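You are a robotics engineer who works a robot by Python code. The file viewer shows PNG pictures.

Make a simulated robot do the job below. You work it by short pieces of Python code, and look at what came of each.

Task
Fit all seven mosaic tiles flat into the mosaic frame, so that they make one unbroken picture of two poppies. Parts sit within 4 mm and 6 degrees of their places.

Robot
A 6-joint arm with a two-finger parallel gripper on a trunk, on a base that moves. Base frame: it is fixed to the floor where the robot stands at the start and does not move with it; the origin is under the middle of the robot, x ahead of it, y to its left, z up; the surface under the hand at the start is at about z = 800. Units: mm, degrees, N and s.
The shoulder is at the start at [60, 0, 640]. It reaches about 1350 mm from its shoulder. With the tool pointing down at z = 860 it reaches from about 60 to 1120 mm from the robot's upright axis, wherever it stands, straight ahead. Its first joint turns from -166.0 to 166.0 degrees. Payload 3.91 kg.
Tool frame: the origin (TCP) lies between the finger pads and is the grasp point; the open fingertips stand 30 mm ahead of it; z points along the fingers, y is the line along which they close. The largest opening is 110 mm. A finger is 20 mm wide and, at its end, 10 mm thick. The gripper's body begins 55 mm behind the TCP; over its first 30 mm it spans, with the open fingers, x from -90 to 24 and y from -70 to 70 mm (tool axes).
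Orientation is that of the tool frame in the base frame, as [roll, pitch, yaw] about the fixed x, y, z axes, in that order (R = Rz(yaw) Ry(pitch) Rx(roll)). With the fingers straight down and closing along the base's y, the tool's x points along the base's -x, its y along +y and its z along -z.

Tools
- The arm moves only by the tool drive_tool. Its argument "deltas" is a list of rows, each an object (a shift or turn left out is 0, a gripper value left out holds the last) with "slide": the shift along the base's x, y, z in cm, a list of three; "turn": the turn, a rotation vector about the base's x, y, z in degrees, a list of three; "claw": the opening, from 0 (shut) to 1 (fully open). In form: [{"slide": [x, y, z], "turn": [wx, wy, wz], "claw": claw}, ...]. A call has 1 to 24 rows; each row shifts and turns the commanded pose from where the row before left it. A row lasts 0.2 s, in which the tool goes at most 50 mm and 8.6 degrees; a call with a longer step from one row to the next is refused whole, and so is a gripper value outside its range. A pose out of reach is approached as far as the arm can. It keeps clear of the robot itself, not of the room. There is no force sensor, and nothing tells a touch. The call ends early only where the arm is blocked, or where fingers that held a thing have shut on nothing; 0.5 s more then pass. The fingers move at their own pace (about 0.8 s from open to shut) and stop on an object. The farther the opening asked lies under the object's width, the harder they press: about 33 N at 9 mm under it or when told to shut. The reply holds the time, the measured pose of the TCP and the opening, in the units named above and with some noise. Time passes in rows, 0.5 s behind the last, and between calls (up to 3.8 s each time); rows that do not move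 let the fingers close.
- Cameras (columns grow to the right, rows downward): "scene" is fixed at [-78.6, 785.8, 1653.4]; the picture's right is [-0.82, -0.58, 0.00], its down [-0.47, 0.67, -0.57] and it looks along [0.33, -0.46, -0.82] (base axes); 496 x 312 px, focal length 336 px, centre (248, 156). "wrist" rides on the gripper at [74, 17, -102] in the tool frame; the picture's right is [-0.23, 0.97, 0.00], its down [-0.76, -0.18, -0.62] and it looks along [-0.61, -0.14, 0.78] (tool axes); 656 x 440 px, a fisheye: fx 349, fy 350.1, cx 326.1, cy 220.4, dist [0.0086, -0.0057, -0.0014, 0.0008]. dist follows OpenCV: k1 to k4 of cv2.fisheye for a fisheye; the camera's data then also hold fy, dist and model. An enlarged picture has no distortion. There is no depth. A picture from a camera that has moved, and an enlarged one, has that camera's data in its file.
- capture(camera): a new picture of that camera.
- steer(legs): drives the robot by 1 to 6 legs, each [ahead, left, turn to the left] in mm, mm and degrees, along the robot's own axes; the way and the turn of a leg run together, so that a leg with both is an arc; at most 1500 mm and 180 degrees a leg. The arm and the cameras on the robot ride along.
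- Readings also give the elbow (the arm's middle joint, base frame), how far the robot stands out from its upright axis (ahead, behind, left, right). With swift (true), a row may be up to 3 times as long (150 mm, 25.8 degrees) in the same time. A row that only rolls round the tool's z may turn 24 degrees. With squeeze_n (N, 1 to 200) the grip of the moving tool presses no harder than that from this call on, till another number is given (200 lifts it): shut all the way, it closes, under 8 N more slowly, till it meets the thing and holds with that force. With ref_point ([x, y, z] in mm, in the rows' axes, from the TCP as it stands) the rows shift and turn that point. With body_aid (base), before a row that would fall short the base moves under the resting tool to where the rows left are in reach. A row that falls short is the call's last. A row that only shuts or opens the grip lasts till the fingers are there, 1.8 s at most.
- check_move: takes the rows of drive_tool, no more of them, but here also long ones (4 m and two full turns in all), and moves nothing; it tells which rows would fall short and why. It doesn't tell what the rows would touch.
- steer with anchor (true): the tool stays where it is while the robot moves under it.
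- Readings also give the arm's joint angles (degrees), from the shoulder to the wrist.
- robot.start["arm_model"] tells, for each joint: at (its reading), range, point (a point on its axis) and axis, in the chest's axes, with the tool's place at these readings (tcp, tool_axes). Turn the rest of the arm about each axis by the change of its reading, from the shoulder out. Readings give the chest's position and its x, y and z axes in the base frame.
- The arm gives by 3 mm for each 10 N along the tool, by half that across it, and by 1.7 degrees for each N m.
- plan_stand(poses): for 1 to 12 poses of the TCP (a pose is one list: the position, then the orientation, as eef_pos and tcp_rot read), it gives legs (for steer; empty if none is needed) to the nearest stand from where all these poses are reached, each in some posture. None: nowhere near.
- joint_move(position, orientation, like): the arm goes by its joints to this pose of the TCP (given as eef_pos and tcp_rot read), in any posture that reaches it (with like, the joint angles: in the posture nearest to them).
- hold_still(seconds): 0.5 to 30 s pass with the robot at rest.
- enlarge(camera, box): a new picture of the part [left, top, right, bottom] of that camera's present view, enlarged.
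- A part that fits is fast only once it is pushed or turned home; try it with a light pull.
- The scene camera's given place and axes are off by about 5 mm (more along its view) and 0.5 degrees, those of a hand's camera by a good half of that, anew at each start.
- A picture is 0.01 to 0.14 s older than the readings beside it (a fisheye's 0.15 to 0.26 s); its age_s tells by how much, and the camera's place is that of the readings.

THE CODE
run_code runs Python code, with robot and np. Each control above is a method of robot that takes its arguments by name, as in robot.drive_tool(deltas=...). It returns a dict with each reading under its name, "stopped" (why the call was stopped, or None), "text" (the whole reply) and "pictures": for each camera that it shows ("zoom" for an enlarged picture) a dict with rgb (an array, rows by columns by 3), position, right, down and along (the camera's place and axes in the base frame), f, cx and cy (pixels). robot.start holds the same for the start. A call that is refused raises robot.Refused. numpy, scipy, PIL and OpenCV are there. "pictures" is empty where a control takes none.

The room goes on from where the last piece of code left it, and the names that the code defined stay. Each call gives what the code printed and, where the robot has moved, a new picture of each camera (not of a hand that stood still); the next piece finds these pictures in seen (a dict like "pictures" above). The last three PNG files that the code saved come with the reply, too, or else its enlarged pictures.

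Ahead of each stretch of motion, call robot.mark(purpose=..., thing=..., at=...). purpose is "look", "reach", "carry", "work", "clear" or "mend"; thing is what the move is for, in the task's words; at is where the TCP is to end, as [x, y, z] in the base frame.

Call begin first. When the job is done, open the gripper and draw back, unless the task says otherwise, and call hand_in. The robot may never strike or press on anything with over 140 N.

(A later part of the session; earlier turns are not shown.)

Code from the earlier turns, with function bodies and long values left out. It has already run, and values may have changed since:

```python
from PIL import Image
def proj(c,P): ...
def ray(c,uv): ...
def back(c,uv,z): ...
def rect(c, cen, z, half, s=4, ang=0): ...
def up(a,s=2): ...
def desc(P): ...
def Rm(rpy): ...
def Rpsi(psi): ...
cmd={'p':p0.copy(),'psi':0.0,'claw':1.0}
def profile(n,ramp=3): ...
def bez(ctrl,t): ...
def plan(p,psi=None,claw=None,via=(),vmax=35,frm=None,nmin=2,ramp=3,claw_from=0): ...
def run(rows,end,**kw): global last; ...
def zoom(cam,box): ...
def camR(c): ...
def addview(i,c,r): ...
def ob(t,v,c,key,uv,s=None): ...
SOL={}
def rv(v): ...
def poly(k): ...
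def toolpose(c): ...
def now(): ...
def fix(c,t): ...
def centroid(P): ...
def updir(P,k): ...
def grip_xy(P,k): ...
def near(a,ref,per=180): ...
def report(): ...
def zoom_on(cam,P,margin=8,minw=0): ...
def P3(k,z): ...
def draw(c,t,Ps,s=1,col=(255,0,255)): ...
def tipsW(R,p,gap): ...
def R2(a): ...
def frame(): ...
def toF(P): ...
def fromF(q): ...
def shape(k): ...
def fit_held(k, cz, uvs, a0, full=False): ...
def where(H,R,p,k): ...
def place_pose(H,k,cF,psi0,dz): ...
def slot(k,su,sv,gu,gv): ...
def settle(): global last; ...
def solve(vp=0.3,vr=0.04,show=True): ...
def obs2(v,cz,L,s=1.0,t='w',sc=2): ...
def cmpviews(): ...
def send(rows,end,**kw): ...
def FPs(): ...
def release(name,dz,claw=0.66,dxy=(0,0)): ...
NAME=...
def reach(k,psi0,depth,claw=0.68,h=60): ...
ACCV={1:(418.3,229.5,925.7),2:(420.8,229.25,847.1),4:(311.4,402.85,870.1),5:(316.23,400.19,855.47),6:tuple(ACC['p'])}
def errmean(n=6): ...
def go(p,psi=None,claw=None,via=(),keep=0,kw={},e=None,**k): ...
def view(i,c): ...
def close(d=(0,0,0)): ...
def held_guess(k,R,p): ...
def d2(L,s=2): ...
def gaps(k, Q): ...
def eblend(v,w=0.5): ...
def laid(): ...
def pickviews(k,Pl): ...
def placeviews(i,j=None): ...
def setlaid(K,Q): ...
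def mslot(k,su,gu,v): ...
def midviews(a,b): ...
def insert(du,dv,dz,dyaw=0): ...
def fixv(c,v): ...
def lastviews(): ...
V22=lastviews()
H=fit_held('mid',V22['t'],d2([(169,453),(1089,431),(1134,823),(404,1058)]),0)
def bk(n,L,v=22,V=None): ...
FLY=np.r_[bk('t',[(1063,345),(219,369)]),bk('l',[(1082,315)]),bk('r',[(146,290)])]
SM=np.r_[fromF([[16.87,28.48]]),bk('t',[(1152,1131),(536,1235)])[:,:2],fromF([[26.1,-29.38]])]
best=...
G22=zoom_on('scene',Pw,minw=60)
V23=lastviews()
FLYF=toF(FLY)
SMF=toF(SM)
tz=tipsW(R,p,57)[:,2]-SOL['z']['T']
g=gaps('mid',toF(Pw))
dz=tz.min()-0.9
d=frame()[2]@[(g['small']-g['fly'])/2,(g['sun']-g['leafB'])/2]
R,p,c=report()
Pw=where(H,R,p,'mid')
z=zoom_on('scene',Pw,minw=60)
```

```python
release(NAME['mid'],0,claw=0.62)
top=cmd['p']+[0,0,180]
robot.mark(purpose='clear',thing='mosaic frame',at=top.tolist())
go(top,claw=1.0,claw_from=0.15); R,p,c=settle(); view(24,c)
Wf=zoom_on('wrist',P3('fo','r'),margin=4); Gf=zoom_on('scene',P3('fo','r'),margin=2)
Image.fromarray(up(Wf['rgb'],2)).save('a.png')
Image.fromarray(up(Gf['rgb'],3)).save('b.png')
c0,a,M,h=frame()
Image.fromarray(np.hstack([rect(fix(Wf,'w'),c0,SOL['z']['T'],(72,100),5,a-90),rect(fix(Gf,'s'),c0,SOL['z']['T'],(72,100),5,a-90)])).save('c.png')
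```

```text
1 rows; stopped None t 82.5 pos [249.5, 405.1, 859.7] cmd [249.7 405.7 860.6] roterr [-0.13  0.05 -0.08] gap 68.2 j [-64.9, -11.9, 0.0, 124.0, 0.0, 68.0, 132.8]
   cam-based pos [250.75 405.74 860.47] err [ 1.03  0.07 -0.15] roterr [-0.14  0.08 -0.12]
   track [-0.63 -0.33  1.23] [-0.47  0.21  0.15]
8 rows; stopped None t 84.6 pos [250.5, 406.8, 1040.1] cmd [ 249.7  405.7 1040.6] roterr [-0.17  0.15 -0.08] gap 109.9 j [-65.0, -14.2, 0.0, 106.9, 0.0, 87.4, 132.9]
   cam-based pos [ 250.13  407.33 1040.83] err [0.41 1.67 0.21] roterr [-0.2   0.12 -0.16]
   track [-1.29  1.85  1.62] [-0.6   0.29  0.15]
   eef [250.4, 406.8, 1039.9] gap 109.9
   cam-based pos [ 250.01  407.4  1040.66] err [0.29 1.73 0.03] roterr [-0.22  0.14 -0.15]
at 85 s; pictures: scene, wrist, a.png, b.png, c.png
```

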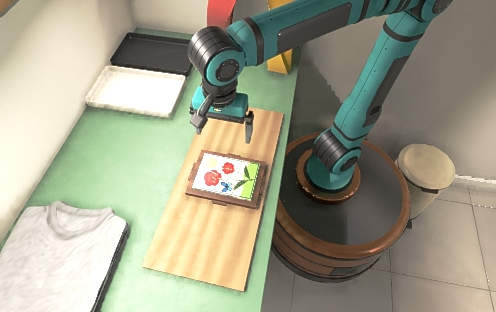

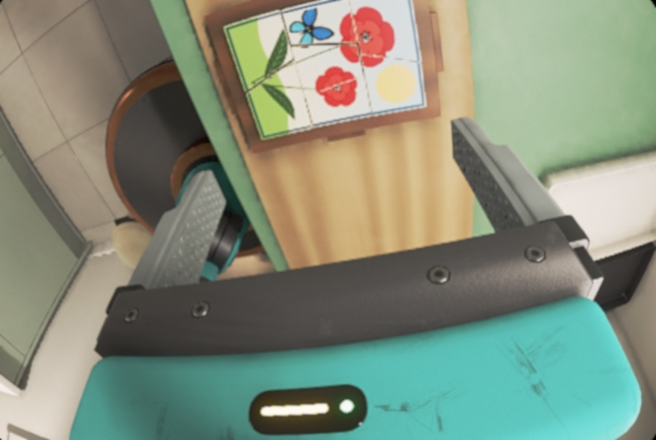

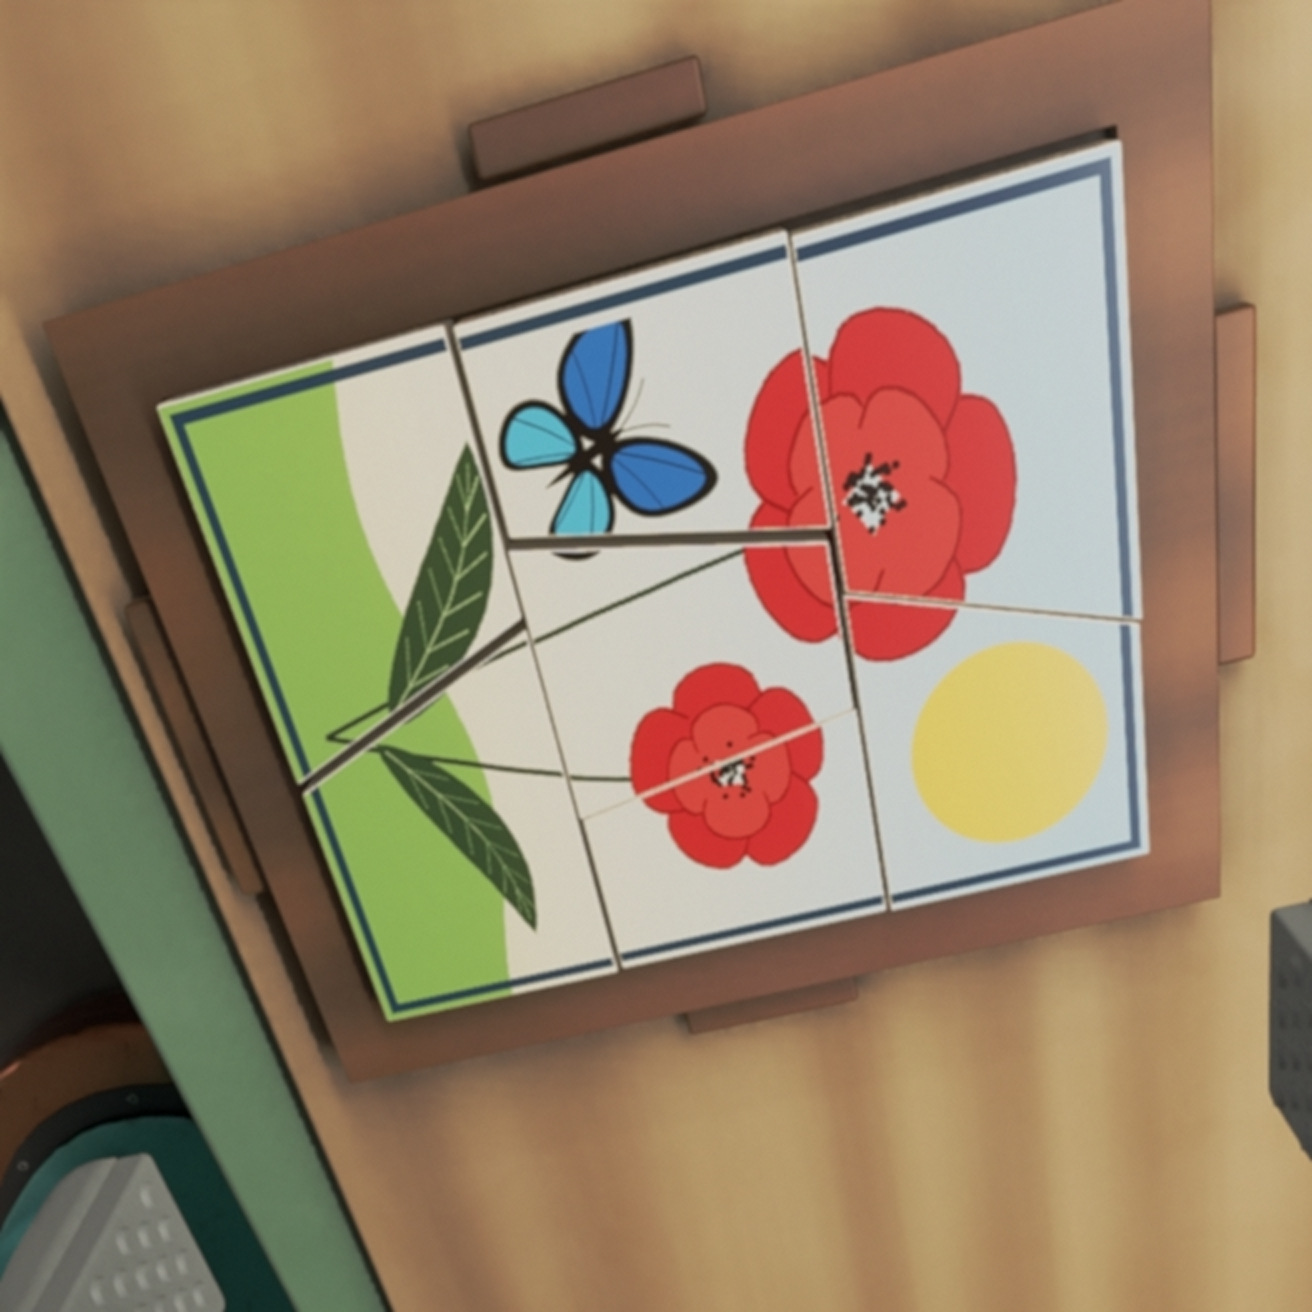

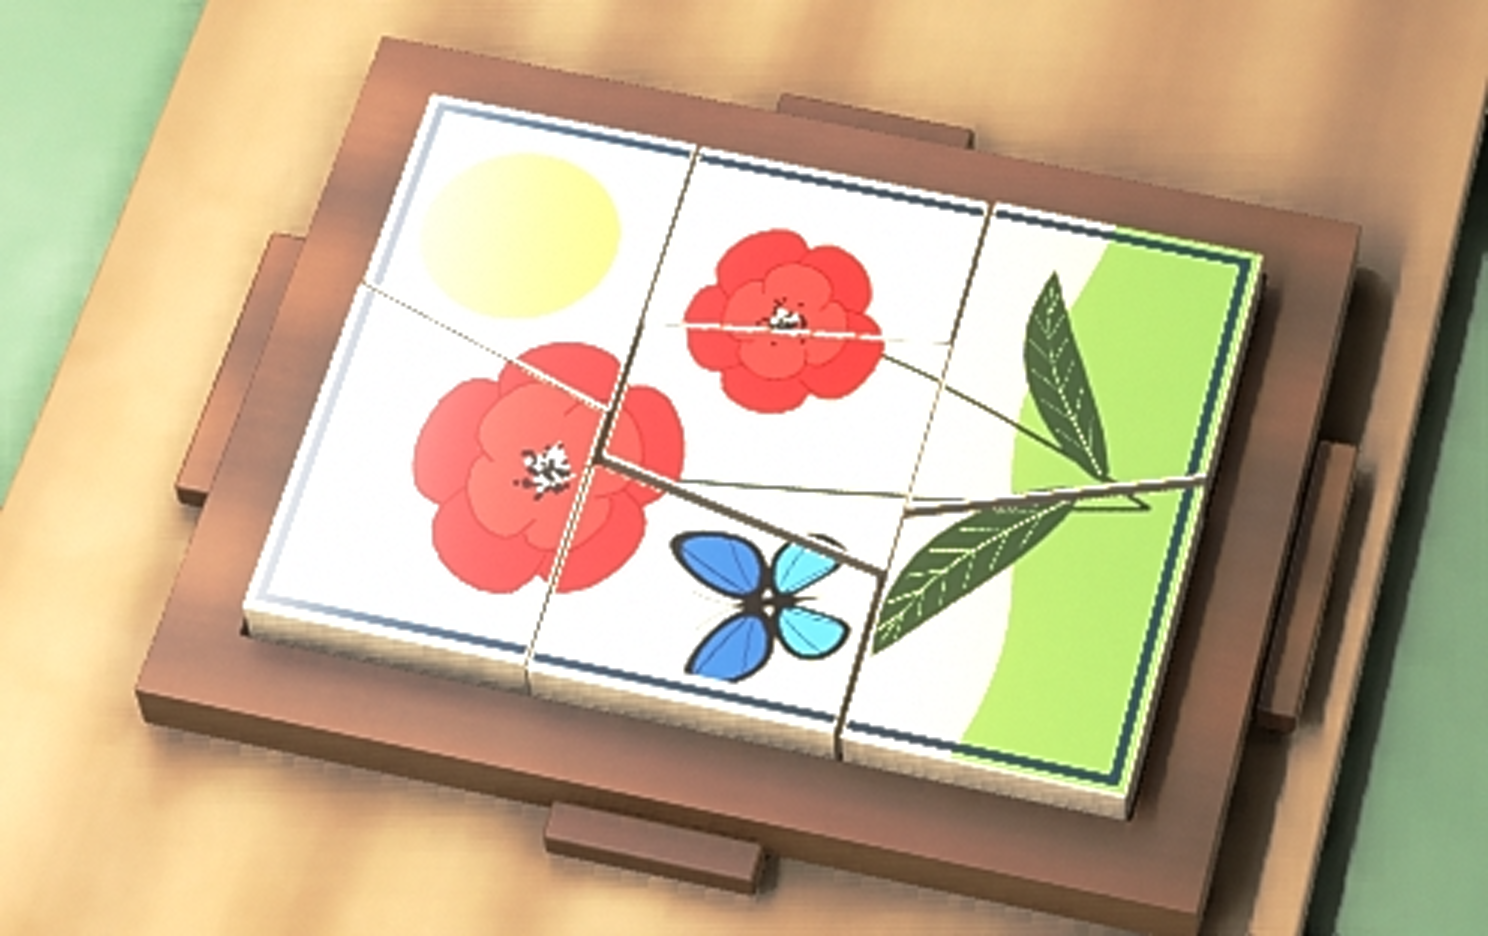

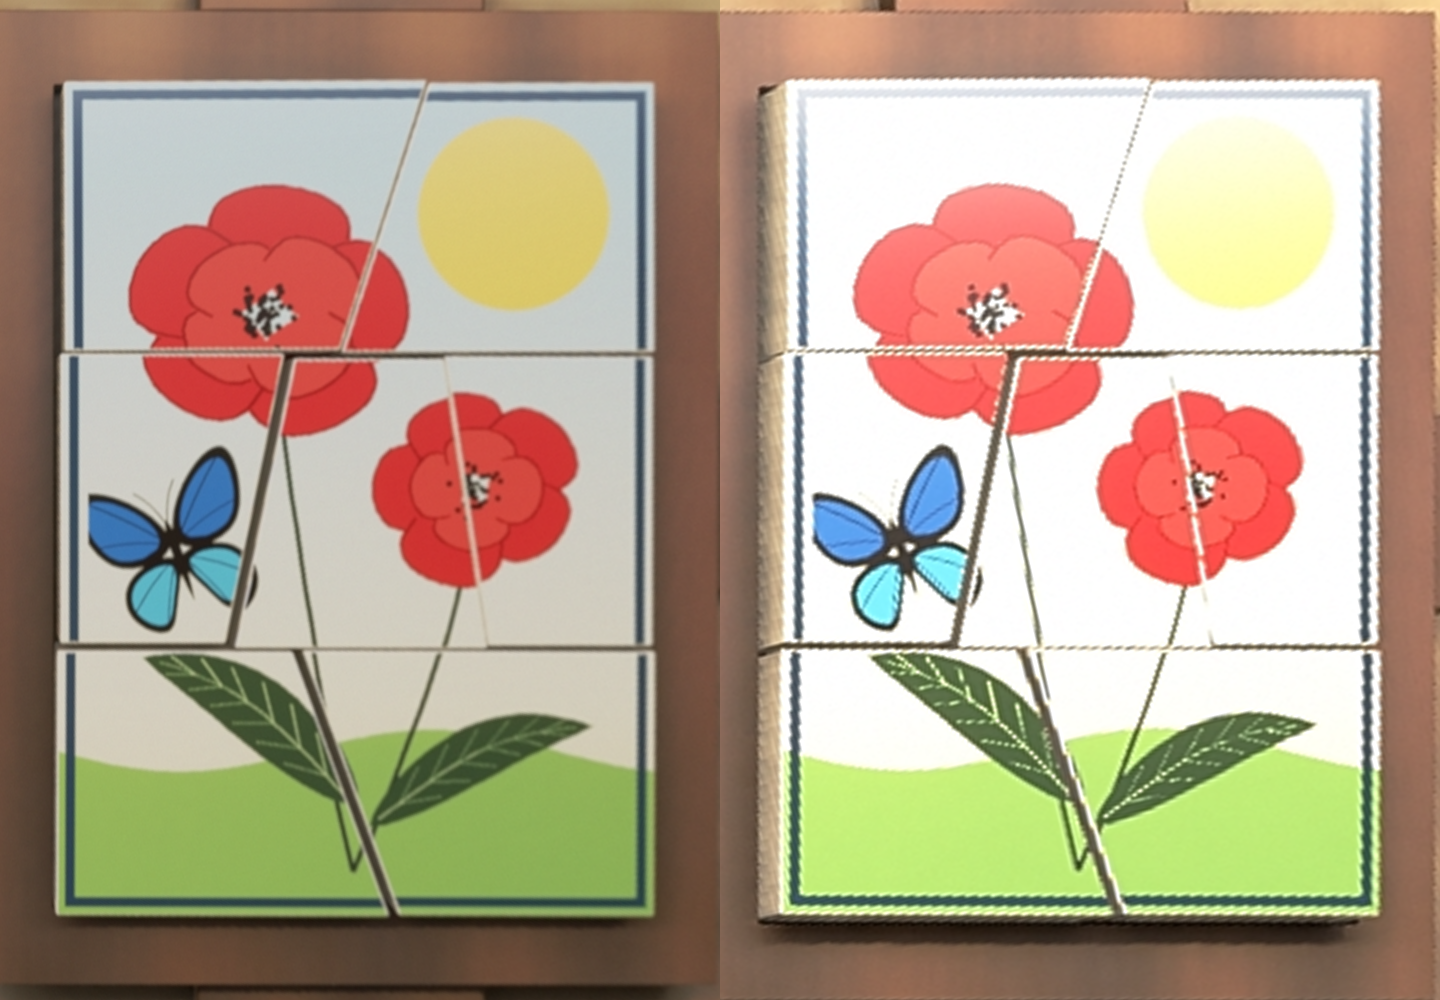

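Request:
hand_in()

```text
Handed in.
```

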